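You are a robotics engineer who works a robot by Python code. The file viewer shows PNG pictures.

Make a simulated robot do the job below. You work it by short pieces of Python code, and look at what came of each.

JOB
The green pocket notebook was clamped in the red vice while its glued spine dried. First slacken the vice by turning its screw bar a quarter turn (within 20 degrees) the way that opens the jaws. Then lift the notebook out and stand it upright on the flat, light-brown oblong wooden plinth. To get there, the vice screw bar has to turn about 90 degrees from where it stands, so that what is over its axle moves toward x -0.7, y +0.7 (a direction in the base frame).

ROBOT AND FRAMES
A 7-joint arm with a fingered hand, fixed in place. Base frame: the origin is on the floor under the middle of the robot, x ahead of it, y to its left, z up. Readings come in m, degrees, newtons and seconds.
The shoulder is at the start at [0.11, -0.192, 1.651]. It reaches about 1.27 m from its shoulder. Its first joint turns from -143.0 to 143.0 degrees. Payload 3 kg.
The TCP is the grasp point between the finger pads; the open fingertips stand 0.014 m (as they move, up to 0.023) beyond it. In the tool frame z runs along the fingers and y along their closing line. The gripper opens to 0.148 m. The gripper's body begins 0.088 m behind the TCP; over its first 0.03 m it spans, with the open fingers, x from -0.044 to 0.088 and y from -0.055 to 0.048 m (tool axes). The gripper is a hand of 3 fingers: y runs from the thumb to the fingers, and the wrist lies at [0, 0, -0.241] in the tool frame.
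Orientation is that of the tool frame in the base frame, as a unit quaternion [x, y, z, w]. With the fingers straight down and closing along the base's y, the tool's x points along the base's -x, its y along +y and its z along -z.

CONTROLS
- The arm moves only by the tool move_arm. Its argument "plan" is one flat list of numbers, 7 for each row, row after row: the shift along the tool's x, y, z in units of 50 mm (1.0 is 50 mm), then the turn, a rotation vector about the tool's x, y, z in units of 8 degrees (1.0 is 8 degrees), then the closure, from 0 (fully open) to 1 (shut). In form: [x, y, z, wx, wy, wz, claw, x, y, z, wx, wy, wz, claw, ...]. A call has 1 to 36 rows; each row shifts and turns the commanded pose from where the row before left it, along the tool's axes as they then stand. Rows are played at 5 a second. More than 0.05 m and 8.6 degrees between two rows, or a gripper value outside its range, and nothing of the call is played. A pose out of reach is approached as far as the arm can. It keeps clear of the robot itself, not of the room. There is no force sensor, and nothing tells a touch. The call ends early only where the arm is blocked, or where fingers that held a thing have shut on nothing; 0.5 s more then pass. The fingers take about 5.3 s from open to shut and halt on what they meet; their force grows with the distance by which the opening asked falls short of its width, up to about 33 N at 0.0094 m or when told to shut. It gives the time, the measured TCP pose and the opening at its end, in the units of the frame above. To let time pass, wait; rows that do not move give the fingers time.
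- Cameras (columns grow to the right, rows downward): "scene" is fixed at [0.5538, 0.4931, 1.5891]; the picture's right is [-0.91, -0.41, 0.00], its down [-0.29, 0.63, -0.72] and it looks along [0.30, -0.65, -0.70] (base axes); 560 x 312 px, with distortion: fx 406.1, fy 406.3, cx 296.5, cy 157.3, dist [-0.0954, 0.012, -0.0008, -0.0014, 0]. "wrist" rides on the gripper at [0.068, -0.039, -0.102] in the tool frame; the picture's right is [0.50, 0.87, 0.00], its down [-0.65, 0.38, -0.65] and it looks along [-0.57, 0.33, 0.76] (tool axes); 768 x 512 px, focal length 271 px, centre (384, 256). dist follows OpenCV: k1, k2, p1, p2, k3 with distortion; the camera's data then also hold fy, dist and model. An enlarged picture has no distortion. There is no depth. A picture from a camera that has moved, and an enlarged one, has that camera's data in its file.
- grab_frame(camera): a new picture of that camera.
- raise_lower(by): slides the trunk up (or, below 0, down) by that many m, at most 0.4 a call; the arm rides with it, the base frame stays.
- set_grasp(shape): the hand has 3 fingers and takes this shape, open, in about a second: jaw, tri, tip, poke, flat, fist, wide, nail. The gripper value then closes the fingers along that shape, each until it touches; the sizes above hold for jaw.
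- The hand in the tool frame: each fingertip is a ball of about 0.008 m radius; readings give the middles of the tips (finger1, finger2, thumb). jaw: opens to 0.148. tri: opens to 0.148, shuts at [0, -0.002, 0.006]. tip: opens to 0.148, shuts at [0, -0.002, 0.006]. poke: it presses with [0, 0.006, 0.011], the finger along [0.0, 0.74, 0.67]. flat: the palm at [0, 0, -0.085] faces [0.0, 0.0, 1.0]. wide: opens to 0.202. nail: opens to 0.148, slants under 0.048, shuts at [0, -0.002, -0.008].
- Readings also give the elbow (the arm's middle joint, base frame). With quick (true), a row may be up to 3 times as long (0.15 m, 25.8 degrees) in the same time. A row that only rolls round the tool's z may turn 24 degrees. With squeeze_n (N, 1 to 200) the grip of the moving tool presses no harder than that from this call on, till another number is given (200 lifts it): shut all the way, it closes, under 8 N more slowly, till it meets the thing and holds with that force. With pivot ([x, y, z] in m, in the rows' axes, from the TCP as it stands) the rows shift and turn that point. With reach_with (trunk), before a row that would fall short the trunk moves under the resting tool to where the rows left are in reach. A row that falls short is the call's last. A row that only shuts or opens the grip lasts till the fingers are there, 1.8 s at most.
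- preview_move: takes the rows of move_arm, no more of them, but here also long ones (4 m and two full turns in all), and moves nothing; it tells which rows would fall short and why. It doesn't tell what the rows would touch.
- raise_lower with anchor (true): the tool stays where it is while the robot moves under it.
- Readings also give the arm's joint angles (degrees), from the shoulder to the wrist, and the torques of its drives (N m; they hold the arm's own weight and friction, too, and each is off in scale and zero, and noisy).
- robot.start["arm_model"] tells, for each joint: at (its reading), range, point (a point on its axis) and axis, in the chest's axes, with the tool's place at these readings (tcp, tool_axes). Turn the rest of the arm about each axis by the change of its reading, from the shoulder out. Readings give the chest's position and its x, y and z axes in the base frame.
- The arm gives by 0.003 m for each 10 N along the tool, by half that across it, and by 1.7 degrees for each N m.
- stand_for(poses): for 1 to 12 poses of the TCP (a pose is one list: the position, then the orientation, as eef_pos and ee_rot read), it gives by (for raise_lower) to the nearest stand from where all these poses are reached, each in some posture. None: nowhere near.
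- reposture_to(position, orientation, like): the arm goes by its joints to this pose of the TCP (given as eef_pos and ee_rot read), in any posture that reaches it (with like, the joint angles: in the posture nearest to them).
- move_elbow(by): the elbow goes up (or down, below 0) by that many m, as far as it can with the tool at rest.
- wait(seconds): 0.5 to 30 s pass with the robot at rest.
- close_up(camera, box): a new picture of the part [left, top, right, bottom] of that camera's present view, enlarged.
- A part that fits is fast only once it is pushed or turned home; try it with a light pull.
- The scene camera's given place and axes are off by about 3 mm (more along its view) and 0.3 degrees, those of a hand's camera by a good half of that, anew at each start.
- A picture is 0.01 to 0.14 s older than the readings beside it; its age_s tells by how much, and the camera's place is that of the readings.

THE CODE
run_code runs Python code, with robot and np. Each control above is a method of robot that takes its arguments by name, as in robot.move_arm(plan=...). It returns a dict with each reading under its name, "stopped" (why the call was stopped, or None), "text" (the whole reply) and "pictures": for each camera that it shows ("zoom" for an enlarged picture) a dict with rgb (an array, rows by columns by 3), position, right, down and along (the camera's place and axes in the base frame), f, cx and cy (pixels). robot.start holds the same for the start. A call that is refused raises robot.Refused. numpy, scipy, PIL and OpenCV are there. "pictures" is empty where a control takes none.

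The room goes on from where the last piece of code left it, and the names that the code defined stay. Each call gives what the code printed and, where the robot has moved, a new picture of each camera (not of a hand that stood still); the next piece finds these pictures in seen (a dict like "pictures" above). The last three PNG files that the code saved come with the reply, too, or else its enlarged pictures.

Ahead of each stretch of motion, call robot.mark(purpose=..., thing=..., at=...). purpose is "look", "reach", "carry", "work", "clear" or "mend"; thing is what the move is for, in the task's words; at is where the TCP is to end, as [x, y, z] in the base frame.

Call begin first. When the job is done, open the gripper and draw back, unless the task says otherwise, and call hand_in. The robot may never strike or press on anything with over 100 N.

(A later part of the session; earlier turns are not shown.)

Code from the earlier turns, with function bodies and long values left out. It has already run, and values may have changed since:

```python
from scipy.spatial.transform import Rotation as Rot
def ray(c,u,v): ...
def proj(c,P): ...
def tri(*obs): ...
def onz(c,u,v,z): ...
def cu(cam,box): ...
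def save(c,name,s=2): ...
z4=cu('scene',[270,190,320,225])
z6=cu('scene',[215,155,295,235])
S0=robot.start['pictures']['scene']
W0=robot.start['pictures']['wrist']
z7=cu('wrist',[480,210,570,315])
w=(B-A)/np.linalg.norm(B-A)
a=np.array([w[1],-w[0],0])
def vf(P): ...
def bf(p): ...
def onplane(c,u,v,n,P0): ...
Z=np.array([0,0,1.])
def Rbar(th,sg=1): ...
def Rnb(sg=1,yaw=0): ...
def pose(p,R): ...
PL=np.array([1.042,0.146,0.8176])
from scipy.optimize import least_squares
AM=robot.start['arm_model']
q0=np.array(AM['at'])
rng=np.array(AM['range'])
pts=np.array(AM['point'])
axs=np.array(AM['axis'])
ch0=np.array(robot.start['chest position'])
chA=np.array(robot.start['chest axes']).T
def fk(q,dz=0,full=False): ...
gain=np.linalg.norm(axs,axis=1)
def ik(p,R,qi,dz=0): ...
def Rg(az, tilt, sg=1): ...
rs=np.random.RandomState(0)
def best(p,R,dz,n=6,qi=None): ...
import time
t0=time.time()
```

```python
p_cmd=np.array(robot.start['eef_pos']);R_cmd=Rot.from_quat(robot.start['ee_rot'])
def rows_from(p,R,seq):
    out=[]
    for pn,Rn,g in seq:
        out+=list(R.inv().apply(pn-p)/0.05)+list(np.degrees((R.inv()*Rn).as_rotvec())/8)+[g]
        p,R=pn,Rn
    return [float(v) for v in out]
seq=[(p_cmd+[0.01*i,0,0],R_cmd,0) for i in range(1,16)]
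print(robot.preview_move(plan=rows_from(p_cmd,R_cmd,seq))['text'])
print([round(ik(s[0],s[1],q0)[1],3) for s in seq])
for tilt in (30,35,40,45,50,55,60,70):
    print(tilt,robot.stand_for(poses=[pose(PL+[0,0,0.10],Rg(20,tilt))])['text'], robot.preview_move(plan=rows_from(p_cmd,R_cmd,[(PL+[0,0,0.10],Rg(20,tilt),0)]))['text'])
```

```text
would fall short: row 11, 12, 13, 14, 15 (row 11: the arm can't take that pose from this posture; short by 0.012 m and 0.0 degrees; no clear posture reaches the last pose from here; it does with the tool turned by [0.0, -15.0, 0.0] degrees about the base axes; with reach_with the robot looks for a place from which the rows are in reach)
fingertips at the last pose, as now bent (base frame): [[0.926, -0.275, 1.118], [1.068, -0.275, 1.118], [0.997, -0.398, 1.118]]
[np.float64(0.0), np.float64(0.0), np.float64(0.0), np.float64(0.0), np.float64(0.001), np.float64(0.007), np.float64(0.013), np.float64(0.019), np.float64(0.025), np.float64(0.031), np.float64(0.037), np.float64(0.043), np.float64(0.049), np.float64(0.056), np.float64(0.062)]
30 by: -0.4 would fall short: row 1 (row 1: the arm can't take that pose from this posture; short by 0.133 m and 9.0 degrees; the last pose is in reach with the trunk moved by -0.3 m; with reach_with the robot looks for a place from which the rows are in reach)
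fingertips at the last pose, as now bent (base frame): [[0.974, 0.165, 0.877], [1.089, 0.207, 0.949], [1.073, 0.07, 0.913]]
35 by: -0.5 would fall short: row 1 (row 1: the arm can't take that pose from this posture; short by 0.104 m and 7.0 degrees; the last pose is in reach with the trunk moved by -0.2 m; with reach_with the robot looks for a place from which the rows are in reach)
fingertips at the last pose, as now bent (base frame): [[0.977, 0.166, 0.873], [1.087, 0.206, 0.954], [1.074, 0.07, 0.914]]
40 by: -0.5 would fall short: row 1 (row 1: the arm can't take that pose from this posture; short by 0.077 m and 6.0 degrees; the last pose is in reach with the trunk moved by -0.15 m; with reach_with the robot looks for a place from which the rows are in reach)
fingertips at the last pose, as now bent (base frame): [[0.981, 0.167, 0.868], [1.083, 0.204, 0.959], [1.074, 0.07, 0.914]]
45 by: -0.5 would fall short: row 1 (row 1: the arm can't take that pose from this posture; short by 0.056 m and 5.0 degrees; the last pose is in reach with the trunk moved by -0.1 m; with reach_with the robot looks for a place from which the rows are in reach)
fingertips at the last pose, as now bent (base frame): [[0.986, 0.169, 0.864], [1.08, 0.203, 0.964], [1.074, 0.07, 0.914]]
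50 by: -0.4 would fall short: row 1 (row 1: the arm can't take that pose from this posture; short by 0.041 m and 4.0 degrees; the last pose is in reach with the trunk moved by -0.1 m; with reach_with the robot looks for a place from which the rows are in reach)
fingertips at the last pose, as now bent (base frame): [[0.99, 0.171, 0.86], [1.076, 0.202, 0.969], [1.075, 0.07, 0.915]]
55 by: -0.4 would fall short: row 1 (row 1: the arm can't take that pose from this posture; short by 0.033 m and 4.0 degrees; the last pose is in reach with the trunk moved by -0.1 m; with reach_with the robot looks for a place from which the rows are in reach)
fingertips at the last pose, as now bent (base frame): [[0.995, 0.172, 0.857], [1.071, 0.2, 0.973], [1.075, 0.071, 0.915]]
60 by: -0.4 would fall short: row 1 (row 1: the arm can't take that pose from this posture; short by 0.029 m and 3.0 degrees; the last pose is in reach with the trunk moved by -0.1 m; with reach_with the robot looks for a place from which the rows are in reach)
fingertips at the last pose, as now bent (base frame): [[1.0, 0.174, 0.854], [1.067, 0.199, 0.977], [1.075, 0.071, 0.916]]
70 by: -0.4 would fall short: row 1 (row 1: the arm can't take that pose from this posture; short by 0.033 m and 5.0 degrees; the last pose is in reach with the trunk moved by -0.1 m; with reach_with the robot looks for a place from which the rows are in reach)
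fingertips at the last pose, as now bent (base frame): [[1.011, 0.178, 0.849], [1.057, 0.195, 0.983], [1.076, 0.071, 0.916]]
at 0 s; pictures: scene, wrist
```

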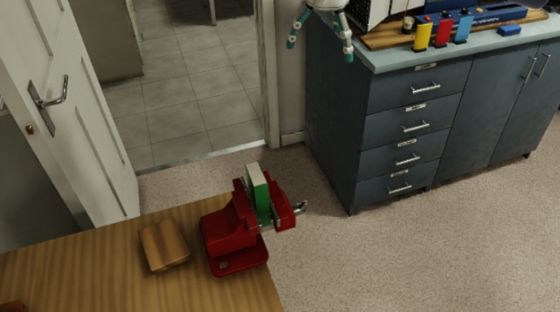

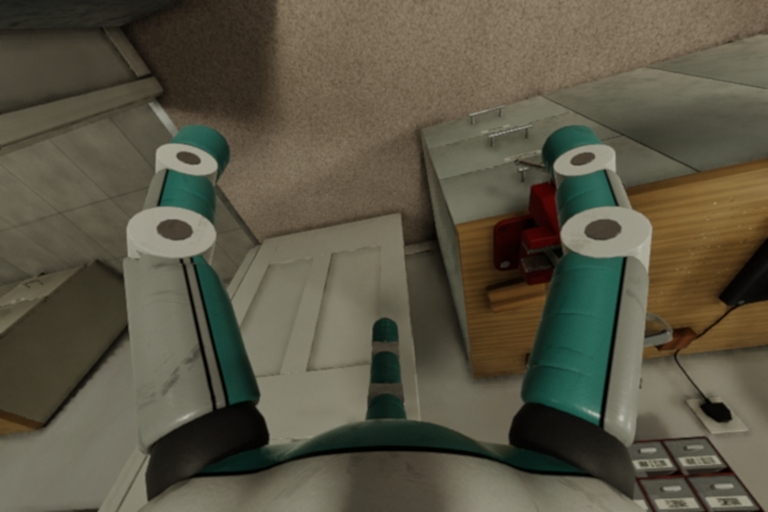

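```python
from scipy.spatial.transform import Slerp
def track(keys,dz,q=None,n=10,verbose=True):
    q=q0.copy() if q is None else q
    for (p0,R0),(p1,R1) in zip(keys[:-1],keys[1:]):
        sl=Slerp([0,1],Rot.concatenate([R0,R1]));em=0
        for s in np.linspace(0,1,n+1)[1:]:
            q,e,ea=ik(p0+(p1-p0)*s,sl(s),q,dz);em=max(em,e)
        if verbose: print('  ',q.round(0),round(em,3),'elbow',fk(q,dz,True)[2][3].round(2),'turn',round(np.degrees((R0.inv()*R1).magnitude())))
    return q
for dz in (-0.2,-0.3):
  for sg,sg2 in ((1,1),(-1,-1),(-1,1)):
    print(dz,sg,sg2)
    track([(p_cmd+[0,0,dz],R_cmd),(bf([-0.2,0,0.85]),Rbar(30,sg)),(bf([-0.118,0,0.85]),Rbar(30,sg)),(bf([-0.118,0,0.85]),Rbar(120,sg)),(bf([-0.17,0,0.87]),Rbar(120,sg)),(bf([-0.013,0.06,1.04]),Rg(-45.4,45,sg2)),(bf([-0.013,0,0.98]),Rg(-45.4,45,sg2)),(bf([-0.013,0,1.07]),Rg(-45.4,45,sg2)),(PL+[0,0,0.2],Rg(15,45,sg2)),(PL+[0,0,0.11],Rg(15,45,sg2))],dz)
```

```text
-0.2 1 1
   [108.  -2. -27.  -4.  16. -16. -75.] 0.0 elbow [ 0.34 -0.41  0.91] turn 129
   [ 95.  -3. -29.  -0.  19. -17. -72.] 0.0 elbow [ 0.39 -0.34  0.92] turn 0
   [ 102.   -6.  -29.    1.    5.  -18. -158.] 0.0 elbow [ 0.38 -0.33  0.92] turn 90
   [ 110.   -4.  -29.   -3.    4.  -16. -156.] 0.0 elbow [ 0.35 -0.39  0.92] turn 0
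   [  83.  -24.  -36.    1.  -39.   19. -172.] 0.087 elbow [ 0.42 -0.03  1.08] turn 91
   [  88.  -24.  -36.    3.  -41.   15. -172.] 0.085 elbow [ 0.43 -0.06  1.08] turn 0
   [  88.  -24.  -36.    1.  -41.   17. -172.] 0.103 elbow [ 0.43 -0.06  1.08] turn 0
   [ 100.  -24.  -36.    2.  -77.   -4. -172.] 0.185 elbow [ 0.45 -0.13  1.08] turn 60
   [  99.  -24.  -36.    4.  -79.   -5. -172.] 0.189 elbow [ 0.45 -0.13  1.08] turn 0
-0.2 -1 -1
   [  62.   15.  -32.  -12.  -54.   16. -129.] 0.05 elbow [ 0.54 -0.35  1.1 ] turn 112
   [  54.   15.  -31.   -9.  -54.   14. -122.] 0.0 elbow [ 0.56 -0.29  1.1 ] turn 0
   [ 102.   -6.  -32.  -13. -159.   -0. -172.] 0.014 elbow [ 0.4  -0.33  0.95] turn 90
   [ 111.   -5.  -32.  -17. -157.   -2. -172.] 0.003 elbow [ 0.37 -0.39  0.95] turn 0
   [  89.  -18.  -36.  -17. -164.  -39. -172.] 0.165 elbow [ 0.43 -0.12  1.03] turn 91
   [  90.  -15.  -36.  -17. -164.  -37. -172.] 0.165 elbow [ 0.43 -0.16  1.01] turn 0
   [  94.  -19.  -36.  -17. -164.  -37. -172.] 0.181 elbow [ 0.44 -0.15  1.03] turn 0
   [ -22.   26.    2.   -6. -164.    1. -103.] 0.285 elbow [0.6  0.03 1.22] turn 60
   [ -20.   23.    0.   -6. -164.   -1. -103.] 0.033 elbow [0.6  0.02 1.16] turn 0
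-0.2 -1 1
   [  62.   15.  -32.  -12.  -54.   16. -129.] 0.05 elbow [ 0.54 -0.35  1.1 ] turn 112
   [  54.   15.  -31.   -9.  -54.   14. -122.] 0.0 elbow [ 0.56 -0.29  1.1 ] turn 0
   [ 102.   -6.  -32.  -13. -159.   -0. -172.] 0.014 elbow [ 0.4  -0.33  0.95] turn 90
   [ 111.   -5.  -32.  -17. -157.   -2. -172.] 0.003 elbow [ 0.37 -0.39  0.95] turn 0
   [  83.  -24.  -36.    1.  -39.   19. -172.] 0.087 elbow [ 0.42 -0.03  1.08] turn 169
   [  88.  -24.  -36.    3.  -41.   15. -172.] 0.085 elbow [ 0.43 -0.06  1.08] turn 0
   [  88.  -24.  -36.    1.  -41.   17. -172.] 0.103 elbow [ 0.43 -0.06  1.08] turn 0
   [ 100.  -24.  -36.    2.  -77.   -4. -172.] 0.185 elbow [ 0.45 -0.13  1.08] turn 60
   [  99.  -24.  -36.    4.  -79.   -5. -172.] 0.189 elbow [ 0.45 -0.13  1.08] turn 0
-0.3 1 1
   [104.   2. -32.  -8.  32. -11. -78.] 0.0 elbow [ 0.36 -0.46  0.86] turn 129
   [ 92.   2. -33.  -5.  35. -12. -75.] 0.0 elbow [ 0.42 -0.39  0.87] turn 0
   [ 101.   -3.  -35.   -4.    5.  -13. -146.] 0.0 elbow [ 0.4  -0.37  0.87] turn 90
   [ 108.   -2.  -36.   -7.    5.  -12. -144.] 0.0 elbow [ 0.37 -0.42  0.88] turn 0
   [  84.  -24.  -36.   -2.  -39.   21. -172.] 0.123 elbow [ 0.42 -0.04  0.98] turn 91
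   [  88.  -24.  -36.    0.  -41.   18. -172.] 0.121 elbow [ 0.43 -0.06  0.98] turn 0
   [  89.  -24.  -36.   -2.  -41.   19. -172.] 0.14 elbow [ 0.43 -0.07  0.98] turn 0
   [ 101.  -24.  -36.    1.  -74.   -4. -172.] 0.195 elbow [ 0.45 -0.13  0.98] turn 60
   [ 100.  -24.  -36.    2.  -77.   -4. -172.] 0.194 elbow [ 0.45 -0.13  0.98] turn 0
-0.3 -1 -1
   [  58.   22.  -35.  -14.  -37.   19. -126.] 0.103 elbow [ 0.56 -0.31  1.11] turn 112
   [  50.   22.  -34.  -12.  -35.   17. -121.] 0.0 elbow [ 0.58 -0.26  1.11] turn 0
   [ -37.   21.   22.   -9.  -46.   26. -172.] 0.0 elbow [ 0.57 -0.06  1.04] turn 90
   [ -39.   21.   26.  -10.  -49.   29. -172.] 0.0 elbow [ 0.56 -0.08  1.05] turn 0
   [ -13.   36.  -17.   -7.  -36.  -27. -172.] 0.011 elbow [0.48 0.11 1.34] turn 91
   [  -6.   34.  -19.   -6.  -40.  -26. -172.] 0.002 elbow [0.53 0.08 1.29] turn 0
   [ -12.   36.  -15.   -7.  -40.  -25. -172.] 0.014 elbow [0.5  0.09 1.35] turn 0
   [ -23.   29.    3.   -7. -164.    3. -104.] 0.042 elbow [0.6  0.03 1.19] turn 60
   [ -23.   26.    2.   -7. -164.    1. -103.] 0.025 elbow [0.6  0.03 1.13] turn 0
-0.3 -1 1
   [  58.   22.  -35.  -14.  -37.   19. -126.] 0.103 elbow [ 0.56 -0.31  1.11] turn 112
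   [  50.   22.  -34.  -12.  -35.   17. -121.] 0.0 elbow [ 0.58 -0.26  1.11] turn 0
   [ -37.   21.   22.   -9.  -46.   26. -172.] 0.0 elbow [ 0.57 -0.06  1.04] turn 90
   [ -39.   21.   26.  -10.  -49.   29. -172.] 0.0 elbow [ 0.56 -0.08  1.05] turn 0
   [ -41.   35.   16.  -13.  107.   15. -163.] 0.0 elbow [0.53 0.01 1.32] turn 169
   [ -36.   32.   16.  -12.  108.   13. -164.] 0.0 elbow [ 0.56 -0.01  1.27] turn 0
   [ -35.   35.   14.  -12.  112.   15. -171.] 0.0 elbow [ 0.55 -0.01  1.32] turn 0
   [  -8.   32.    0.   -9.   81.   -3. -172.] 0.062 elbow [ 0.62 -0.08  1.26] turn 60
   [ -10.   29.    2.   -7.   80.   -3. -172.] 0.061 elbow [ 0.63 -0.08  1.19] turn 0
at 0 s; pictures: none, as the robot has not moved
```

```python
un=axs/gain[:,None];ns=np.round(gain).astype(int);L=0.0797
subs=[];d=un[0].copy()
for i in range(7):
    if ns[i]==1: subs.append((i,pts[i]));continue
    dirs=[Rot.from_rotvec(un[i]*np.radians(q0[i])*k).apply(d) for k in range(1,ns[i]+1)]
    P=[pts[i]]
    for k in range(ns[i]-2,-1,-1): P.append(P[-1]-L*dirs[k])
    P=P[::-1];v=P[0]-subs[-1][1];print(i,'lead',np.linalg.norm(v),v@d)
    subs+=[(i,p) for p in P];d=dirs[-1]
print(d)
def rod(u,t):
    K=np.array([[0,-u[2],u[1]],[u[2],0,-u[0]],[-u[1],u[0],0]]);return np.eye(3)+np.sin(t)*K+(1-np.cos(t))*K@K
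def fk(q,dz=0,full=False):
    R=np.eye(3);t=np.zeros(3);J=[None]*7;Ris=[rod(un[i],np.radians(q[i]-q0[i])) for i in range(7)];al=[]
    for i,p in subs:
        J[i]=R@p+t;al.append(J[i]);t=t+R@(p-Ris[i]@p);R=R@Ris[i]
    p=R@np.array(AM['tcp'])+t;Rt=R@np.array(AM['tool_axes']).T;c=ch0+[0,0,dz]
    if full: return c+chA@p,Rot.from_matrix(chA@Rt),[c+chA@j for j in J],np.array([c+chA@j for j in al])
    return c+chA@p,Rot.from_matrix(chA@Rt)
print([round(float(ik(s[0],s[1],q0)[1]),3) for s in seq])
for dz in (-0.15,-0.25,-0.35):
  for sg,sg2 in ((1,1),(-1,-1),(-1,1)):
    print(dz,sg,sg2)
    track([(p_cmd+[0,0,dz],R_cmd),(bf([-0.2,0,0.85]),Rbar(30,sg)),(bf([-0.118,0,0.85]),Rbar(30,sg)),(bf([-0.118,0,0.85]),Rbar(120,sg)),(bf([-0.17,0,0.87]),Rbar(120,sg)),(bf([-0.013,0.06,1.04]),Rg(-45.4,45,sg2)),(bf([-0.013,0,0.98]),Rg(-45.4,45,sg2)),(bf([-0.013,0,1.07]),Rg(-45.4,45,sg2)),(PL+[0,0,0.2],Rg(15,45,sg2)),(PL+[0,0,0.11],Rg(15,45,sg2))],dz)
```

```text
1 lead 0.08473539902362044 0.08473534848266952
2 lead 0.07939161062127435 0.07939159155170329
3 lead 0.0790712172935585 0.07907091067334432
5 lead 0.06753915499493157 0.0675388546831822
[ 0.0035 -0.0026 -1.    ]
[0.0, 0.0, 0.0, 0.0, 0.0, 0.0, 0.0, 0.0, 0.0, 0.002, 0.007, 0.012, 0.018, 0.023, 0.028]
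-0.15 1 1
   [ 78.  -8. -33.  21.   8. -38. -59.] 0.0 elbow [ 0.38 -0.14  0.98] turn 129
   [ 78.  -8. -34.  17.   7. -33. -60.] 0.0 elbow [ 0.4  -0.12  0.98] turn 0
   [  67.   -4.  -30.   17.   24.  -31. -143.] 0.0 elbow [ 0.38 -0.13  0.95] turn 90
   [  64.   -5.  -30.   21.   24.  -35. -139.] 0.0 elbow [ 0.36 -0.13  0.96] turn 0
   [-13.  16. -25.  17. -83. -35. -33.] 0.0 elbow [0.44 0.13 1.15] turn 91
   [ -8.  15. -22.  16. -76. -32. -30.] 0.0 elbow [0.47 0.09 1.12] turn 0
   [ -8.  17. -24.  17. -79. -35. -36.] 0.0 elbow [0.48 0.1  1.17] turn 0
   [  3.  23. -17.   8. -22. -20. -77.] 0.0 elbow [ 0.61 -0.02  1.2 ] turn 60
   [ -3.  22. -12.   6. -20. -16. -75.] 0.0 elbow [ 0.61 -0.02  1.15] turn 0
-0.15 -1 -1
   [  -4.   -2.   19.   27.   92.   -9. -172.] 0.035 elbow [ 0.25 -0.34  0.92] turn 112
   [ -15.   -0.   18.   24.   90.   -8. -172.] 0.035 elbow [ 0.31 -0.31  0.92] turn 0
   [ -57.   -5.   31.   13.   33.   13. -172.] 0.034 elbow [ 0.36 -0.35  0.96] turn 90
   [ -46.   -6.   33.   16.   32.   12. -172.] 0.0 elbow [ 0.33 -0.39  0.98] turn 0
   [ -69.    9.   36.   23.   19.  -39. -172.] 0.044 elbow [ 0.46 -0.03  1.14] turn 91
   [ -71.    7.   36.   20.   17.  -36. -172.] 0.05 elbow [ 0.46 -0.05  1.11] turn 0
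   [ -61.    9.   36.   24.   21.  -39. -172.] 0.061 elbow [ 0.48 -0.07  1.15] turn 0
   [ -21.   37.    0.  -16.  -94.   -1. -172.] 0.084 elbow [0.65 0.02 1.37] turn 60
   [ -22.   33.    0.  -13.  -94.   -1. -172.] 0.012 elbow [0.65 0.02 1.3 ] turn 0
-0.15 -1 1
   [  -4.   -2.   19.   27.   92.   -9. -172.] 0.035 elbow [ 0.25 -0.34  0.92] turn 112
   [ -15.   -0.   18.   24.   90.   -8. -172.] 0.035 elbow [ 0.31 -0.31  0.92] turn 0
   [ -57.   -5.   31.   13.   33.   13. -172.] 0.034 elbow [ 0.36 -0.35  0.96] turn 90
   [ -46.   -6.   33.   16.   32.   12. -172.] 0.0 elbow [ 0.33 -0.39  0.98] turn 0
   [  11.   37.  -36.   -7.  157.   28. -160.] 0.042 elbow [0.53 0.08 1.36] turn 169
   [  13.   37.  -36.  -10.  154.   23. -157.] 0.02 elbow [0.55 0.05 1.34] turn 0
   [  17.   37.  -36.   -6.  156.   29. -167.] 0.02 elbow [0.56 0.03 1.37] turn 0
   [ -22.   37.    0.  -16.   86.    1. -172.] 0.029 elbow [0.65 0.02 1.37] turn 60
   [ -22.   33.    0.  -13.   86.    1. -172.] 0.012 elbow [0.65 0.02 1.3 ] turn 0
-0.25 1 1
   [ 52.  -5. -32.  27.  26. -37. -37.] 0.026 elbow [ 0.35 -0.12  0.88] turn 129
   [ 50.  -4. -33.  23.  23. -32. -39.] 0.0 elbow [ 0.37 -0.1   0.89] turn 0
   [  40.   -1.  -25.   24.   40.  -30. -120.] 0.0 elbow [ 0.35 -0.12  0.85] turn 90
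   [  40.   -2.  -24.   27.   42.  -33. -115.] 0.0 elbow [ 0.34 -0.13  0.85] turn 0
   [-29.  19. -12.  21. -71. -39. -44.] 0.0 elbow [0.47 0.15 1.09] turn 91
   [-24.  18. -11.  20. -65. -37. -41.] 0.0 elbow [0.5  0.1  1.05] turn 0
   [-24.  20. -11.  20. -67. -39. -47.] 0.0 elbow [0.51 0.12 1.12] turn 0
   [ -7.  23. -11.  12. -15. -25. -82.] 0.0 elbow [ 0.62 -0.    1.13] turn 60
   [ -9.  22. -10.  11. -15. -22. -81.] 0.0 elbow [ 0.61 -0.    1.08] turn 0
-0.25 -1 -1
   [   8.   -1.   16.   29.   92.  -14. -172.] 0.019 elbow [ 0.26 -0.34  0.83] turn 112
   [  -5.    1.   16.   26.   89.  -12. -172.] 0.019 elbow [ 0.32 -0.31  0.83] turn 0
   [ -31.   -2.   32.   20.   -2.    8. -144.] 0.023 elbow [ 0.35 -0.37  0.89] turn 90
   [ -22.   -3.   35.   23.    1.    8. -143.] 0.0 elbow [ 0.31 -0.4   0.91] turn 0
   [ -68.   14.   36.   21. -164.   39.  -20.] 0.035 elbow [ 0.49 -0.01  1.11] turn 91
   [ -66.   13.   36.   20. -164.   39.  -19.] 0.032 elbow [ 0.5  -0.03  1.09] turn 0
   [ -62.   15.   36.   21. -164.   39.  -25.] 0.025 elbow [ 0.51 -0.03  1.13] turn 0
   [ -54.   25.   24.    8. -164.   22.  -94.] 0.024 elbow [0.59 0.03 1.16] turn 60
   [ -54.   24.   23.    5. -164.   18.  -95.] 0.006 elbow [0.59 0.03 1.13] turn 0
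-0.25 -1 1
   [   8.   -1.   16.   29.   92.  -14. -172.] 0.019 elbow [ 0.26 -0.34  0.83] turn 112
   [  -5.    1.   16.   26.   89.  -12. -172.] 0.019 elbow [ 0.32 -0.31  0.83] turn 0
   [ -31.   -2.   32.   20.   -2.    8. -144.] 0.023 elbow [ 0.35 -0.37  0.89] turn 90
   [ -22.   -3.   35.   23.    1.    8. -143.] 0.0 elbow [ 0.31 -0.4   0.91] turn 0
   [-19.  19. -21.  19. -80. -38. -42.] 0.0 elbow [0.46 0.14 1.1 ] turn 169
   [-14.  18. -19.  18. -74. -35. -39.] 0.0 elbow [0.49 0.1  1.07] turn 0
   [-14.  20. -20.  18. -76. -38. -44.] 0.0 elbow [0.5  0.11 1.13] turn 0
   [ -0.  24. -16.  11. -19. -24. -80.] 0.0 elbow [ 0.62 -0.01  1.15] turn 60
   [ -2.  22. -14.  10. -19. -21. -79.] 0.0 elbow [ 0.61 -0.01  1.09] turn 0
-0.35 1 1
   [ 34.  -1. -22.  31.  46. -34. -10.] 0.043 elbow [ 0.33 -0.15  0.76] turn 129
   [ 28.   1. -24.  28.  40. -30. -13.] 0.0 elbow [ 0.36 -0.13  0.77] turn 0
   [ 22.   2. -14.  28.  54. -27. -94.] 0.0 elbow [ 0.36 -0.17  0.74] turn 90
   [ 26.   1. -13.  30.  57. -29. -90.] 0.0 elbow [ 0.34 -0.19  0.74] turn 0
   [-80.  23.  32.  15. -24. -39. -40.] 0.039 elbow [0.47 0.13 1.1 ] turn 91
   [-75.  21.  33.  14. -15. -37. -36.] 0.0 elbow [0.5  0.08 1.06] turn 0
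   [-73.  25.  29.  14. -29. -37. -45.] 0.0 elbow [0.5  0.12 1.13] turn 0
   [-45.  27.  17.  10.   6. -26. -91.] 0.0 elbow [0.61 0.03 1.12] turn 60
   [-45.  24.  17.  10.  10. -24. -89.] 0.0 elbow [0.6  0.02 1.06] turn 0
-0.35 -1 -1
   [  16.    1.   11.   30.   92.  -18. -172.] 0.001 elbow [ 0.29 -0.33  0.74] turn 112
   [   4.    3.   11.   28.   86.  -16. -171.] 0.001 elbow [ 0.35 -0.3   0.74] turn 0
   [ -18.    0.   35.   25.  -31.    6. -109.] 0.018 elbow [ 0.35 -0.38  0.84] turn 90
   [  -6.   -0.   36.   27.  -32.    7. -104.] 0.0 elbow [ 0.31 -0.41  0.85] turn 0
   [ -64.   17.   36.   22. -164.   39.  -27.] 0.059 elbow [ 0.51 -0.01  1.05] turn 91
   [ -62.   16.   36.   21. -164.   39.  -26.] 0.056 elbow [ 0.51 -0.03  1.03] turn 0
   [ -60.   18.   36.   22. -164.   39.  -32.] 0.043 elbow [ 0.52 -0.04  1.07] turn 0
   [ -52.   26.   23.   10. -164.   26.  -94.] 0.033 elbow [0.59 0.02 1.11] turn 60
   [ -54.   25.   24.    8. -164.   22.  -94.] 0.012 elbow [0.59 0.03 1.07] turn 0
-0.35 -1 1
   [  16.    1.   11.   30.   92.  -18. -172.] 0.001 elbow [ 0.29 -0.33  0.74] turn 112
   [   4.    3.   11.   28.   86.  -16. -171.] 0.001 elbow [ 0.35 -0.3   0.74] turn 0
   [ -18.    0.   35.   25.  -31.    6. -109.] 0.018 elbow [ 0.35 -0.38  0.84] turn 90
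   [  -6.   -0.   36.   27.  -32.    7. -104.] 0.0 elbow [ 0.31 -0.41  0.85] turn 0
   [ -6.  22. -31.  17. -88. -39. -42.] 0.004 elbow [0.47 0.13 1.08] turn 169
   [ -1.  21. -29.  16. -82. -37. -39.] 0.003 elbow [0.5  0.09 1.05] turn 0
   [ -2.  23. -29.  16. -80. -39. -44.] 0.004 elbow [0.51 0.1  1.11] turn 0
   [  3.  27. -18.  10. -16. -26. -78.] 0.0 elbow [ 0.63 -0.02  1.12] turn 60
   [  3.  25. -18.  10. -20. -24. -78.] 0.0 elbow [ 0.62 -0.02  1.06] turn 0
at 0 s; pictures: none, as the robot has not moved
```

```python
def barp(th,r,aa,hub=(0,0.85)): t=np.radians(th);return bf([aa,hub[0]+r*np.sin(t),hub[1]+r*np.cos(t)])
for dz in (-0.15,-0.18,-0.21):
    print(dz)
    q=track([(p_cmd+[0,0,dz],R_cmd),(barp(30,.047,-0.19),Rbar(30)),(barp(30,.047,-0.115),Rbar(30)),(barp(75,.047,-0.115),Rbar(75)),(barp(120,.047,-0.115),Rbar(120)),(barp(120,.047,-0.15),Rbar(120)),(bf([-0.013,0.06,1.04]),Rg(-45.4,42)),(bf([-0.013,0,0.98]),Rg(-45.4,42)),(bf([-0.013,0,1.07]),Rg(-45.4,42)),(PL+[0,0,0.2],Rg(10,42)),(PL+[0,0,0.11],Rg(10,42))],dz)
    print('margin',[round(float(ik(PL+[0.94*m,0.34*m,0.11],Rg(10,42),q,dz)[1]),3) for m in (0.01,0.02,0.03,0.04,0.05)])
save(cu('wrist',[620,220,768,400]),'a.png',1)
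print('table corner',vf(onz(z7,120/2,216/2,0.795)))
```

```text
-0.15
   [ 56.  -6. -29.  24.  30. -36. -44.] 0.015 elbow [ 0.33 -0.11  0.95] turn 129
   [ 54.  -5. -31.  21.  27. -31. -46.] 0.0 elbow [ 0.36 -0.1   0.96] turn 0
   [ 50.  -4. -26.  21.  36. -30. -91.] 0.0 elbow [ 0.33 -0.09  0.93] turn 45
   [  49.   -2.  -22.   19.   45.  -28. -138.] 0.0 elbow [ 0.33 -0.12  0.9 ] turn 45
   [  50.   -3.  -21.   20.   47.  -30. -136.] 0.0 elbow [ 0.31 -0.12  0.9 ] turn 0
   [-12.  16. -25.  18. -80. -35. -34.] 0.0 elbow [0.45 0.12 1.16] turn 91
   [ -7.  16. -22.  16. -73. -33. -31.] 0.0 elbow [0.48 0.08 1.13] turn 0
   [ -7.  18. -24.  17. -76. -35. -37.] 0.0 elbow [0.49 0.09 1.18] turn 0
   [ -2.  24. -15.   7. -23. -21. -70.] 0.0 elbow [ 0.62 -0.    1.21] turn 55
   [ -9.  23. -10.   5. -21. -17. -68.] 0.0 elbow [0.62 0.   1.17] turn 0
margin [0.0, 0.002, 0.01, 0.018, 0.025]
-0.18
   [ 49.  -5. -28.  26.  35. -35. -37.] 0.024 elbow [ 0.32 -0.11  0.92] turn 129
   [ 46.  -3. -29.  23.  31. -31. -39.] 0.0 elbow [ 0.35 -0.09  0.93] turn 0
   [ 42.  -3. -25.  23.  41. -29. -84.] 0.0 elbow [ 0.32 -0.1   0.9 ] turn 45
   [  41.   -2.  -21.   21.   50.  -27. -131.] 0.0 elbow [ 0.32 -0.12  0.87] turn 45
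   [  42.   -3.  -19.   22.   52.  -29. -129.] 0.0 elbow [ 0.3  -0.13  0.87] turn 0
   [-18.  17. -20.  19. -76. -37. -38.] 0.0 elbow [0.46 0.13 1.14] turn 91
   [-13.  16. -18.  18. -69. -34. -35.] 0.0 elbow [0.49 0.09 1.1 ] turn 0
   [-14.  19. -20.  18. -72. -37. -41.] 0.0 elbow [0.5  0.1  1.16] turn 0
   [ -4.  24. -13.   9. -21. -23. -72.] 0.0 elbow [0.62 0.   1.19] turn 55
   [ -9.  23. -10.   7. -20. -19. -70.] 0.0 elbow [0.61 0.   1.15] turn 0
margin [0.0, 0.0, 0.004, 0.012, 0.019]
-0.21
   [ 43.  -4. -26.  27.  39. -35. -30.] 0.032 elbow [ 0.32 -0.11  0.89] turn 129
   [ 40.  -3. -28.  25.  34. -31. -33.] 0.0 elbow [ 0.34 -0.1   0.9 ] turn 0
   [ 35.  -3. -23.  25.  44. -29. -77.] 0.0 elbow [ 0.32 -0.1   0.87] turn 45
   [  35.   -2.  -19.   23.   53.  -27. -124.] 0.0 elbow [ 0.31 -0.12  0.84] turn 45
   [  36.   -2.  -18.   24.   55.  -28. -123.] 0.0 elbow [ 0.29 -0.13  0.84] turn 0
   [-25.  18. -15.  20. -71. -38. -41.] 0.0 elbow [0.47 0.14 1.12] turn 91
   [-19.  17. -14.  19. -64. -36. -38.] 0.0 elbow [0.49 0.09 1.08] turn 0
   [-20.  19. -15.  19. -67. -38. -44.] 0.0 elbow [0.51 0.11 1.14] turn 0
   [ -8.  24. -11.  10. -19. -24. -74.] 0.0 elbow [0.62 0.01 1.17] turn 55
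   [-10.  23.  -9.   8. -18. -21. -73.] 0.0 elbow [0.61 0.01 1.12] turn 0
margin [0.0, 0.0, 0.0, 0.006, 0.014]
table corner [ 0.0053 -0.1463  0.795 ]
at 0 s; pictures: a.png
```

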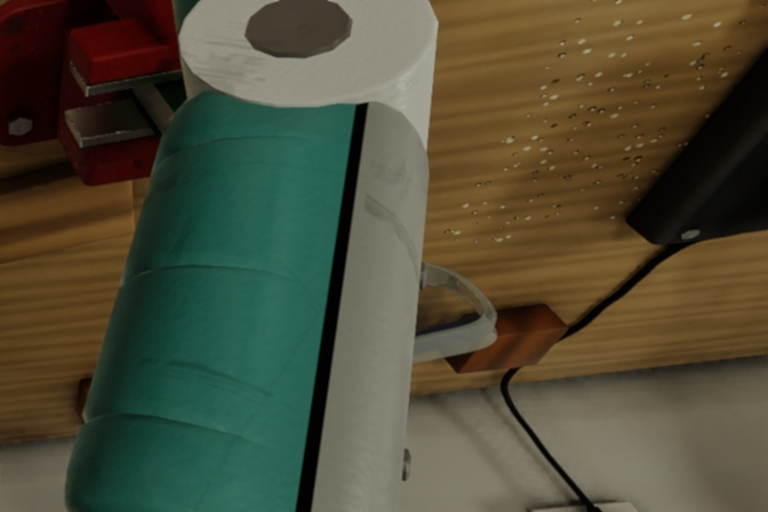

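```python
pre=barp(30,.047,-0.175)+Rbar(30).apply([0,0.0043,0])
robot.mark(purpose='reach',thing='vice screw bar',at=[float(v) for v in pre])
r=robot.raise_lower(by=-0.19);print(r['text'])
p_cmd=np.array(r['eef_pos']);R_cmd=Rot.from_quat(r['ee_rot']);g_cmd=0
def ease(s): return s*s*(3-2*s)
def line(p0,R0,g0,p1,R1,g1,n,e=0.5):
    sl=Slerp([0,1],Rot.concatenate([R0,R1]));out=[]
    for s in np.linspace(0,1,n+1)[1:]:
        u=(1-e)*s+e*ease(s);out.append((p0+(p1-p0)*u,sl(min(u,1)),g0+(g1-g0)*s))
    return out
seq=line(p_cmd,R_cmd,0,pre,Rbar(30),0.65,20)
seq2=seq+[(barp(30,.047,-0.115),Rbar(30),0.65)]+[(barp(t,.047,-0.115),Rbar(t),1) for t in range(40,121,10)]
print(robot.preview_move(plan=rows_from(p_cmd,R_cmd,seq2))['text'])
```

```text
t: 3.1
eef_pos: [0.8482, -0.3176, 0.9339]
ee_rot: [-0.001, 1.0, 0.001, -0.001]
finger_gap: 0.1479
shape: jaw
fingertips: [[0.0709, 0.0409, 0.006], [-0.0703, 0.0406, 0.0066], [-0.0002, -0.0823, 0.0062]]
joint angles: [50.3, 21.2, -30.3, 10.7, -25.5, -38.9, -94.4]
joint torques: [-0.92, 18.62, -6.4, 5.13, -0.26, 0.05, -0.16]
elbow: [0.5893, -0.2981, 1.1909]
trunk travel left (down, up): [-0.579, 0.311]
chest position: [0.0032, -0.0021, 1.3755]
chest axes: [[1.0, 0.0, -0.002], [0.0, 1.0, 0.0018], [0.002, -0.0018, 1.0]]
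would fall short: row 10, 11, 12, 13, 14, 15, 16, 17, 18, 19, 20, 21 (row 10: joint 3, 6 at its end (1 is at the shoulder); short by 0.011 m and 5.0 degrees; another posture of the arm reaches the last pose; with reach_with the robot looks for a place from which the rows are in reach)
fingertips at the last pose, as now bent (base frame): [[0.704, 0.039, 0.826], [0.79, -0.049, 0.897], [0.79, -0.049, 0.755]]
at 3 s; pictures: scene, wrist
```

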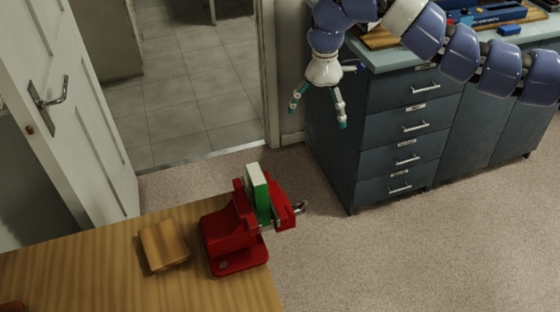

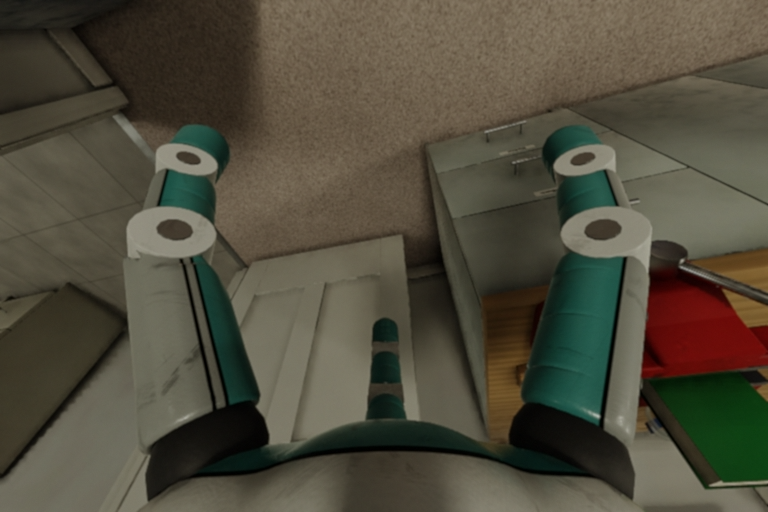

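```python
W1=seen['wrist'];dz=-0.1917
y1=cu('wrist',[640,225,768,320]);y2=cu('wrist',[625,360,768,500]);save(y1,'a.png',1);save(y2,'b.png',1)
qn=np.array(r['joint angles'])
def margin(q): return np.min(np.minimum(q-rng[:,0],rng[:,1]-q)*gain)
for name,p,R in [('pre',pre,Rbar(30)),('end',barp(120,.047,-0.115),Rbar(120))]:
    print(name)
    sol=[s for s in best(p,R,dz,40) if s[1]<0.001 and s[2]<0.5]
    for q,e,ea in sorted(sol,key=lambda s:s[0][0]): print('  ',q.round(0),round(margin(q)),fk(q,dz,True)[2][3].round(2))
```

```text
pre
   [-30.  -6.  36.  21.  26.   9. 105.] 0 [ 0.3  -0.4   0.96]
   [-30.  -6.  36.  21.  26.   9. 105.] 0 [ 0.3  -0.4   0.96]
   [-30.  -6.  36.  21.  26.   9. 105.] 0 [ 0.3  -0.4   0.96]
   [-30.  -6.  36.  21.  26.   9. 105.] 0 [ 0.3  -0.4   0.96]
   [-30.  -6.  36.  21.  26.   9. 105.] 0 [ 0.3  -0.4   0.96]
   [ -30.   -6.   36.   21. -154.   -9.  -75.] 0 [ 0.3  -0.4   0.96]
   [ -27.   -5.   35.   22. -164.   -8.  -69.] 0 [ 0.3  -0.4   0.95]
   [-19.  -3.  30.  23. -13.   8. 130.] 13 [ 0.29 -0.39  0.93]
   [ -5.  -1.  20.  24. -54.  11. 155.] 17 [ 0.27 -0.35  0.88]
   [ -3.  -1.  18.  25. 119. -12. -22.] 36 [ 0.27 -0.34  0.87]
   [  7.  -0.  10.  25. 101. -16. -16.] 46 [ 0.27 -0.3   0.85]
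   [  7.  -0.  10.  25. 100. -16. -16.] 46 [ 0.27 -0.3   0.85]
   [  8.  -0.   9.  25. 100. -16. -16.] 46 [ 0.27 -0.3   0.85]
   [ 10.  -0.   7.  26.  95. -18. -15.] 46 [ 0.27 -0.28  0.84]
   [ 11.  -0.   6.  26. -86.  18. 165.] 7 [ 0.27 -0.28  0.84]
   [ 53.  -6. -36.  26.  16. -37. -45.] 0 [ 0.36 -0.1   0.96]
   [ 53.  -6. -36.  26.  16. -37. -45.] 0 [ 0.36 -0.1   0.96]
   [ 53.  -6. -36.  26.  16. -37. -45.] 0 [ 0.36 -0.1   0.96]
   [ 53.  -6. -36.  26.  16. -37. -45.] 0 [ 0.36 -0.1   0.96]
   [ 53.  -6. -36.  26.  16. -37. -45.] 0 [ 0.36 -0.1   0.96]
end
   [-70. -11.  36.  16.  78.  13. -19.] 0 [ 0.38 -0.36  0.96]
   [-68. -10.  36.  16.  75.  12. -18.] 1 [ 0.38 -0.36  0.96]
   [ -45.   -4.   30.   18. -157.   -9. -172.] 0 [ 0.34 -0.35  0.91]
   [ -42.   -3.   29.   18. -164.   -9. -168.] 0 [ 0.33 -0.34  0.9 ]
   [ -42.   -3.   29.   18. -164.   -9. -168.] 0 [ 0.33 -0.34  0.9 ]
   [-31.  -2.  24.  19. -12.   9.  29.] 24 [ 0.32 -0.33  0.88]
   [-25.  -1.  21.  20. -27.  10.  38.] 30 [ 0.31 -0.32  0.87]
   [-18.   0.  17.  20. -44.  11.  47.] 37 [ 0.31 -0.3   0.85]
   [-16.   0.  16.  21. -49.  11.  50.] 40 [ 0.3  -0.3   0.85]
   [-15.   0.  16.  21. -50.  11.  50.] 41 [ 0.3  -0.3   0.85]
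   [-15.   0.  15.  21. -52.  11.  51.] 41 [ 0.3  -0.3   0.85]
   [-10.   1.  13.  21. -60.  12.  54.] 46 [ 0.3  -0.28  0.84]
   [  -8.    1.   11.   21.  115.  -13. -124.] 48 [ 0.3  -0.28  0.84]
   [  -5.    1.   10.   21.  111.  -14. -123.] 49 [ 0.3  -0.27  0.83]
   [  -1.    1.    6.   22.  103.  -15. -121.] 51 [ 0.29 -0.25  0.83]
   [  5.   1.   2.  22. -86.  17.  61.] 61 [ 0.29 -0.23  0.82]
   [  11.    1.   -2.   22.   86.  -19. -119.] 53 [ 0.29 -0.21  0.82]
   [ 12.   1.  -2.  22. -95.  19.  61.] 60 [ 0.29 -0.21  0.82]
   [  14.    1.   -4.   22.   82.  -19. -119.] 53 [ 0.29 -0.2   0.82]
   [  16.    1.   -5.   22.   79.  -20. -120.] 52 [ 0.29 -0.19  0.83]
   [  37.   -1.  -19.   22. -127.   26.   53.] 34 [ 0.31 -0.12  0.86]
   [  40.   -2.  -21.   22.   49.  -27. -129.] 30 [ 0.32 -0.12  0.87]
   [  44.   -3.  -23.   21.   44.  -28. -131.] 25 [ 0.32 -0.11  0.88]
   [  56.   -6.  -30.   21.   26.  -31. -140.] 11 [ 0.35 -0.09  0.92]
   [  68.   -9.  -36.   20.    7.  -34. -150.] 0 [ 0.38 -0.08  0.96]
   [ 110.   11.  -36.  -16. -102.   13.  -19.] 0 [ 0.38 -0.36  0.96]
at 3 s; pictures: a.png, b.png
```

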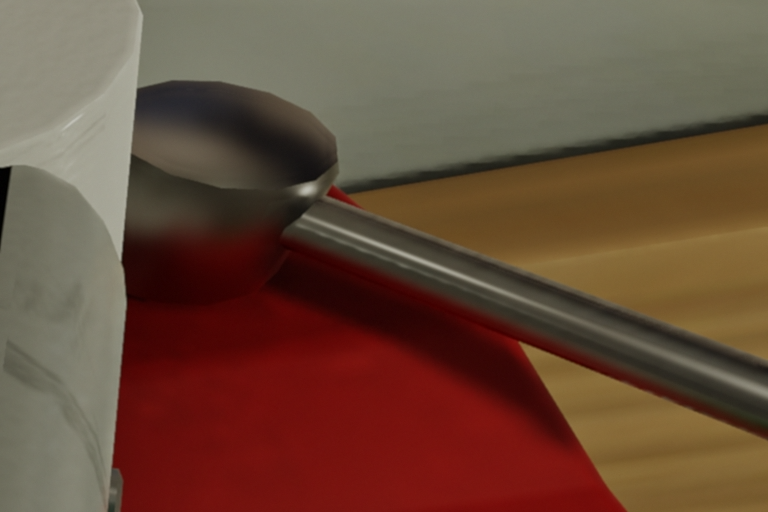

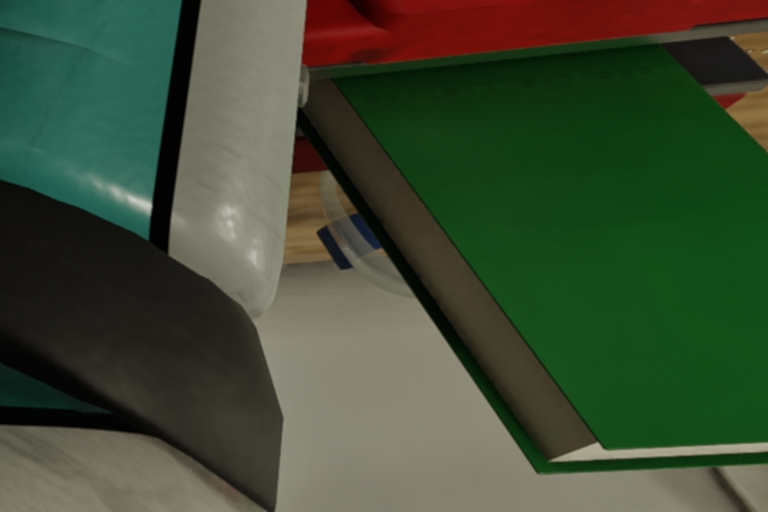

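```python
for o in [((y2,604,448),(z6,582/2,39/2)),((y2,538,473),(z6,482/2,65/2))]:
    P,e=tri(*o);print('nb top corner',vf(P),e)
print('nb edges at a=-0.029',[vf(onplane(y2,u,v,a,bf([-0.029,0,0]))) for u,v in [(604,448),(333,80),(662,44),(768,152)]])
o,d1=ray(y1,305,220);_,d2=ray(y1,768,400);n=np.cross(d1,d2)
print('ball',vf(onplane(z4,737/2,223/2,n,o)),'root',vf(onplane(z4,650/2,312/2,n,o)))
print('root tri',vf(tri((y1,305,220),(z4,650/2,312/2))[0]))
print('hub end',vf(tri((y1,222,135),(z4,715/2,305/2))[0]),tri((y1,222,135),(z4,715/2,305/2))[1])
for qs in ([10,0,7,26,95,-18,-15],[25,-1,-8,27,70,-25,-20],[38,-3,-20,27,45,-31,-30]):
    qt=ik(pre,Rbar(30),np.array(qs,float),dz)[0];print(qt.round(0))
    pp=[fk(qn+(qt-qn)*s,dz) for s in np.linspace(0,1,11)]
    print(np.array([vf(p) for p,R in pp]).T.round(3), sum(np.degrees((A[1].inv()*B[1]).magnitude()) for A,B in zip(pp[:-1],pp[1:])))
```

```text
nb top corner [-0.03   -0.0389  0.996 ] [0.0013, 0.0013]
nb top corner [-0.0023 -0.0382  0.996 ] [0.0016, 0.0016]
nb edges at a=-0.029 [array([-0.029 , -0.0371,  0.995 ]), array([-0.029 , -0.0369,  0.9235]), array([-0.029 ,  0.033 ,  0.9231]), array([-0.029 ,  0.0324,  0.9474])]
ball [-0.1044  0.0427  0.9207] root [-0.1049  0.0128  0.8688]
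root tri [-0.1071  0.0058  0.8601]
hub end [-0.1184 -0.0016  0.8484] [0.0012, 0.0012]
[ 10.  -0.   7.  26.  95. -18. -15.]
[[-0.257 -0.198 -0.15  -0.117 -0.1   -0.096 -0.103 -0.117 -0.136 -0.156
  -0.175]
 [-0.227 -0.206 -0.187 -0.171 -0.158 -0.143 -0.124 -0.1   -0.068 -0.028
   0.02 ]
 [ 0.935  0.898  0.874  0.857  0.847  0.841  0.841  0.847  0.858  0.874
   0.893]] 136.9695495202066
[ 26.  -1.  -8.  26.  71. -25. -18.]
[[-0.257 -0.206 -0.163 -0.13  -0.109 -0.1   -0.101 -0.111 -0.128 -0.15
  -0.175]
 [-0.227 -0.199 -0.173 -0.15  -0.13  -0.112 -0.093 -0.071 -0.046 -0.015
   0.02 ]
 [ 0.935  0.905  0.886  0.874  0.866  0.863  0.862  0.864  0.869  0.878
   0.893]] 132.95547524100581
[ 40.  -3. -21.  26.  48. -31. -28.]
[[-0.257 -0.212 -0.174 -0.143 -0.121 -0.108 -0.105 -0.111 -0.126 -0.147
  -0.175]
 [-0.227 -0.189 -0.154 -0.122 -0.095 -0.072 -0.053 -0.035 -0.018 -0.
   0.02 ]
 [ 0.935  0.907  0.89   0.881  0.877  0.877  0.879  0.881  0.884  0.888
   0.893]] 130.90518671726406
at 3 s; pictures: none, as the robot has not moved
```

```python
def curve(p0,R0,g0,p1,R1,g1,n,dp=np.zeros(3),dr=np.zeros(3),e=0.5):
    sl=Slerp([0,1],Rot.concatenate([R0,R1]));out=[]
    for s in np.linspace(0,1,n+1)[1:]:
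        u=min((1-e)*s+e*ease(s),1);b=4*u*(1-u)
        out.append((p0+(p1-p0)*u+b*np.array(dp),Rot.from_rotvec(b*np.radians(dr))*sl(u),g0+(g1-g0)*s))
    return out
pre=barp(30,.047,-0.16)+Rbar(30).apply([0,0.0043,0])
tail=[(barp(30,.047,-0.115),Rbar(30),0.65)]+[(barp(t,.047,-0.115),Rbar(t),1) for t in range(40,121,10)]
qt=ik(pre,Rbar(30),np.array([10,0,7,26,95,-18,-15.]),dz)[0]
pm,Rm=fk((qn+qt)/2,dz);sl=Slerp([0,1],Rot.concatenate([R_cmd,Rbar(30)]))
dr0=np.degrees((Rm*sl(0.5).inv()).as_rotvec());print(dr0,pm-(p_cmd+pre)/2)
for k in (0,1,2):
  for dp in ([0,0,0],[0,0,-0.06],0.04*a-0.04*w,0.04*a-0.04*w-0.06*Z,0.04*a-0.08*w-0.1*Z):
    seq=curve(p_cmd,R_cmd,0,pre,Rbar(30),0.65,22,dp,k*dr0)
    print(k,np.round(dp,2),robot.preview_move(plan=rows_from(p_cmd,R_cmd,seq+tail))['text'].split('\n')[0][:170])
```

```text
[  2.1624 -15.3319 -15.5602] [ 0.11    0.0639 -0.0698]
0 [0 0 0] would fall short: row 12, 13, 14, 15, 16, 17, 18, 19, 20 (row 12: joint 3, 6 at its end (1 is at the shoulder); short by 0.016 m and 7.0 degrees; another posture of the a
0 [ 0.    0.   -0.06] every row is in reach
0 [ 0.06 -0.    0.  ] every row is in reach
0 [ 0.06 -0.   -0.06] every row is in reach
0 [ 0.08 -0.03 -0.1 ] every row is in reach
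1 [0 0 0] every row is in reach
1 [ 0.    0.   -0.06] every row is in reach
1 [ 0.06 -0.    0.  ] every row is in reach
1 [ 0.06 -0.   -0.06] every row is in reach
1 [ 0.08 -0.03 -0.1 ] every row is in reach
2 [0 0 0] every row is in reach
2 [ 0.    0.   -0.06] every row is in reach
2 [ 0.06 -0.    0.  ] every row is in reach
2 [ 0.06 -0.   -0.06] every row is in reach
2 [ 0.08 -0.03 -0.1 ] every row is in reach
at 3 s; pictures: scene, wrist
```

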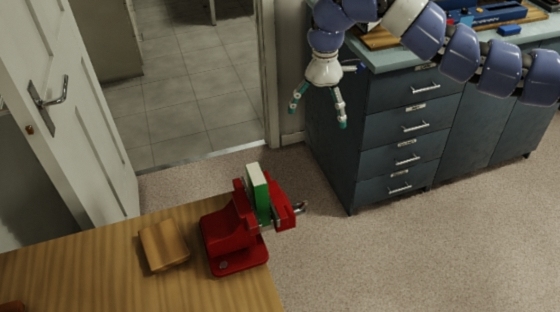

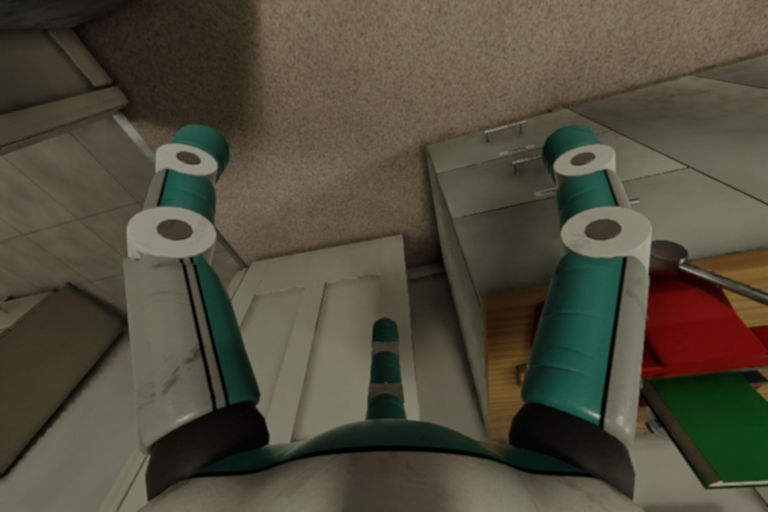

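```python
def tips(g):
    rr=(0.148*(1-g)+0.016)/1.5 if False else 0.082-0.074*g
    return np.array([[0.866*rr,0.5*rr,0.015],[-0.866*rr,0.5*rr,0.015],[0,-rr,0.015]])
def go(seq,**kw):
    global p_cmd,R_cmd,g_cmd,last
    plan=rows_from(p_cmd,R_cmd,seq)
    pv=robot.preview_move(plan=plan)['text']
    if not pv.startswith('every row'): print('NOT MOVED',pv);return None
    last=robot.move_arm(plan=plan,**kw);print(last['text'])
    p_cmd,R_cmd,g_cmd=seq[-1]
    print('stopped',last['stopped'],'err',np.array(last['eef_pos'])-p_cmd,np.degrees((R_cmd.inv()*Rot.from_quat(last['ee_rot'])).as_rotvec()),'vf',vf(last['eef_pos']))
    return last
seq=curve(p_cmd,R_cmd,0,pre,Rbar(30),0.68,22,[0.02,0,-0.04],dr0)
print(np.array([max(vf(p+R.apply(t))[0] for t in tips(g)) for p,R,g in seq]).round(3))
robot.mark(purpose='reach',thing='vice screw bar',at=[float(v) for v in barp(30,.047,-0.115)])
go(seq);
```

```text
[-0.176 -0.174 -0.173 -0.172 -0.172 -0.171 -0.17  -0.17  -0.169 -0.168
 -0.165 -0.161 -0.158 -0.155 -0.153 -0.152 -0.15  -0.149 -0.148 -0.147
 -0.146 -0.145]
t: 8.7
eef_pos: [0.7397, -0.0731, 0.8944]
ee_rot: [0.563, 0.428, 0.702, -0.086]
finger_gap: 0.0468
shape: jaw
fingertips: [[0.0276, 0.0162, 0.0061], [-0.0271, 0.0164, 0.0061], [0.0, -0.0325, 0.0065]]
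joint angles: [45.3, -4.3, -29.0, 25.8, 32.7, -33.6, -36.1]
joint torques: [-1.48, 8.54, -8.86, 1.87, 2.17, 0.07, 0.03]
elbow: [0.3352, -0.1017, 0.9225]
joints allow a turn about the tool's z of: [210.0, -150.0]
trunk travel left (down, up): [-0.579, 0.311]
chest position: [0.0014, -0.0014, 1.375]
chest axes: [[1.0, 0.0, -0.001], [0.0, 1.0, 0.001], [0.001, -0.001, 1.0]]
stopped None err [-0.0009 -0.0012  0.0015] [-0.3212 -0.1833 -0.2582] vf [-0.1615  0.0195  0.8944]
at 9 s; pictures: scene, wrist
```

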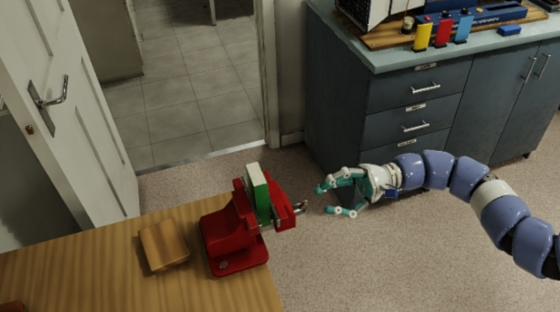

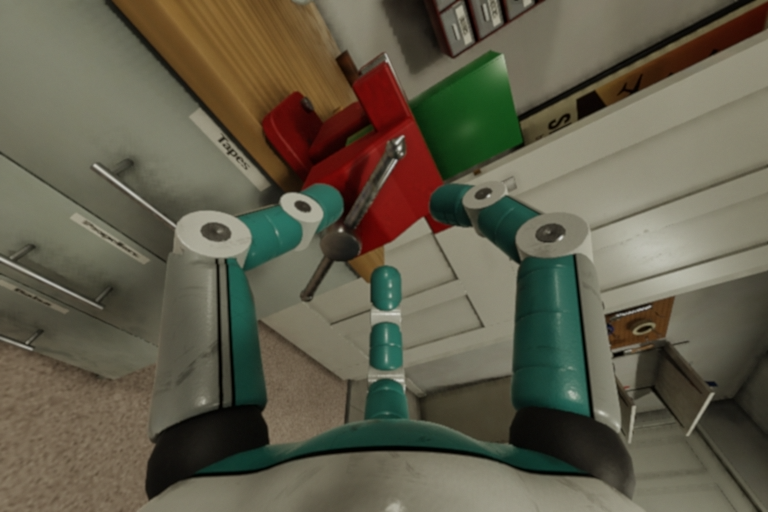

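```python
W2=seen['wrist'];x1=cu('wrist',[270,120,450,315]);save(x1,'a.png',2)
x2=cu('scene',[280,160,380,230]);save(x2,'b.png',2)
def tipsb(r): return np.array(r['eef_pos'])+Rot.from_quat(r['ee_rot']).apply(r['fingertips'])
print(proj(x2,tipsb(last))*2);print(proj(x1,tipsb(last))*2)
```

```text
[[494.5684 237.3859]
 [445.4427 283.1112]
 [527.5594 445.6056]]
[[1225.4803  466.1265]
 [ 906.5859  848.3367]
 [ 577.6773  457.6847]]
at 9 s; pictures: a.png, b.png
```

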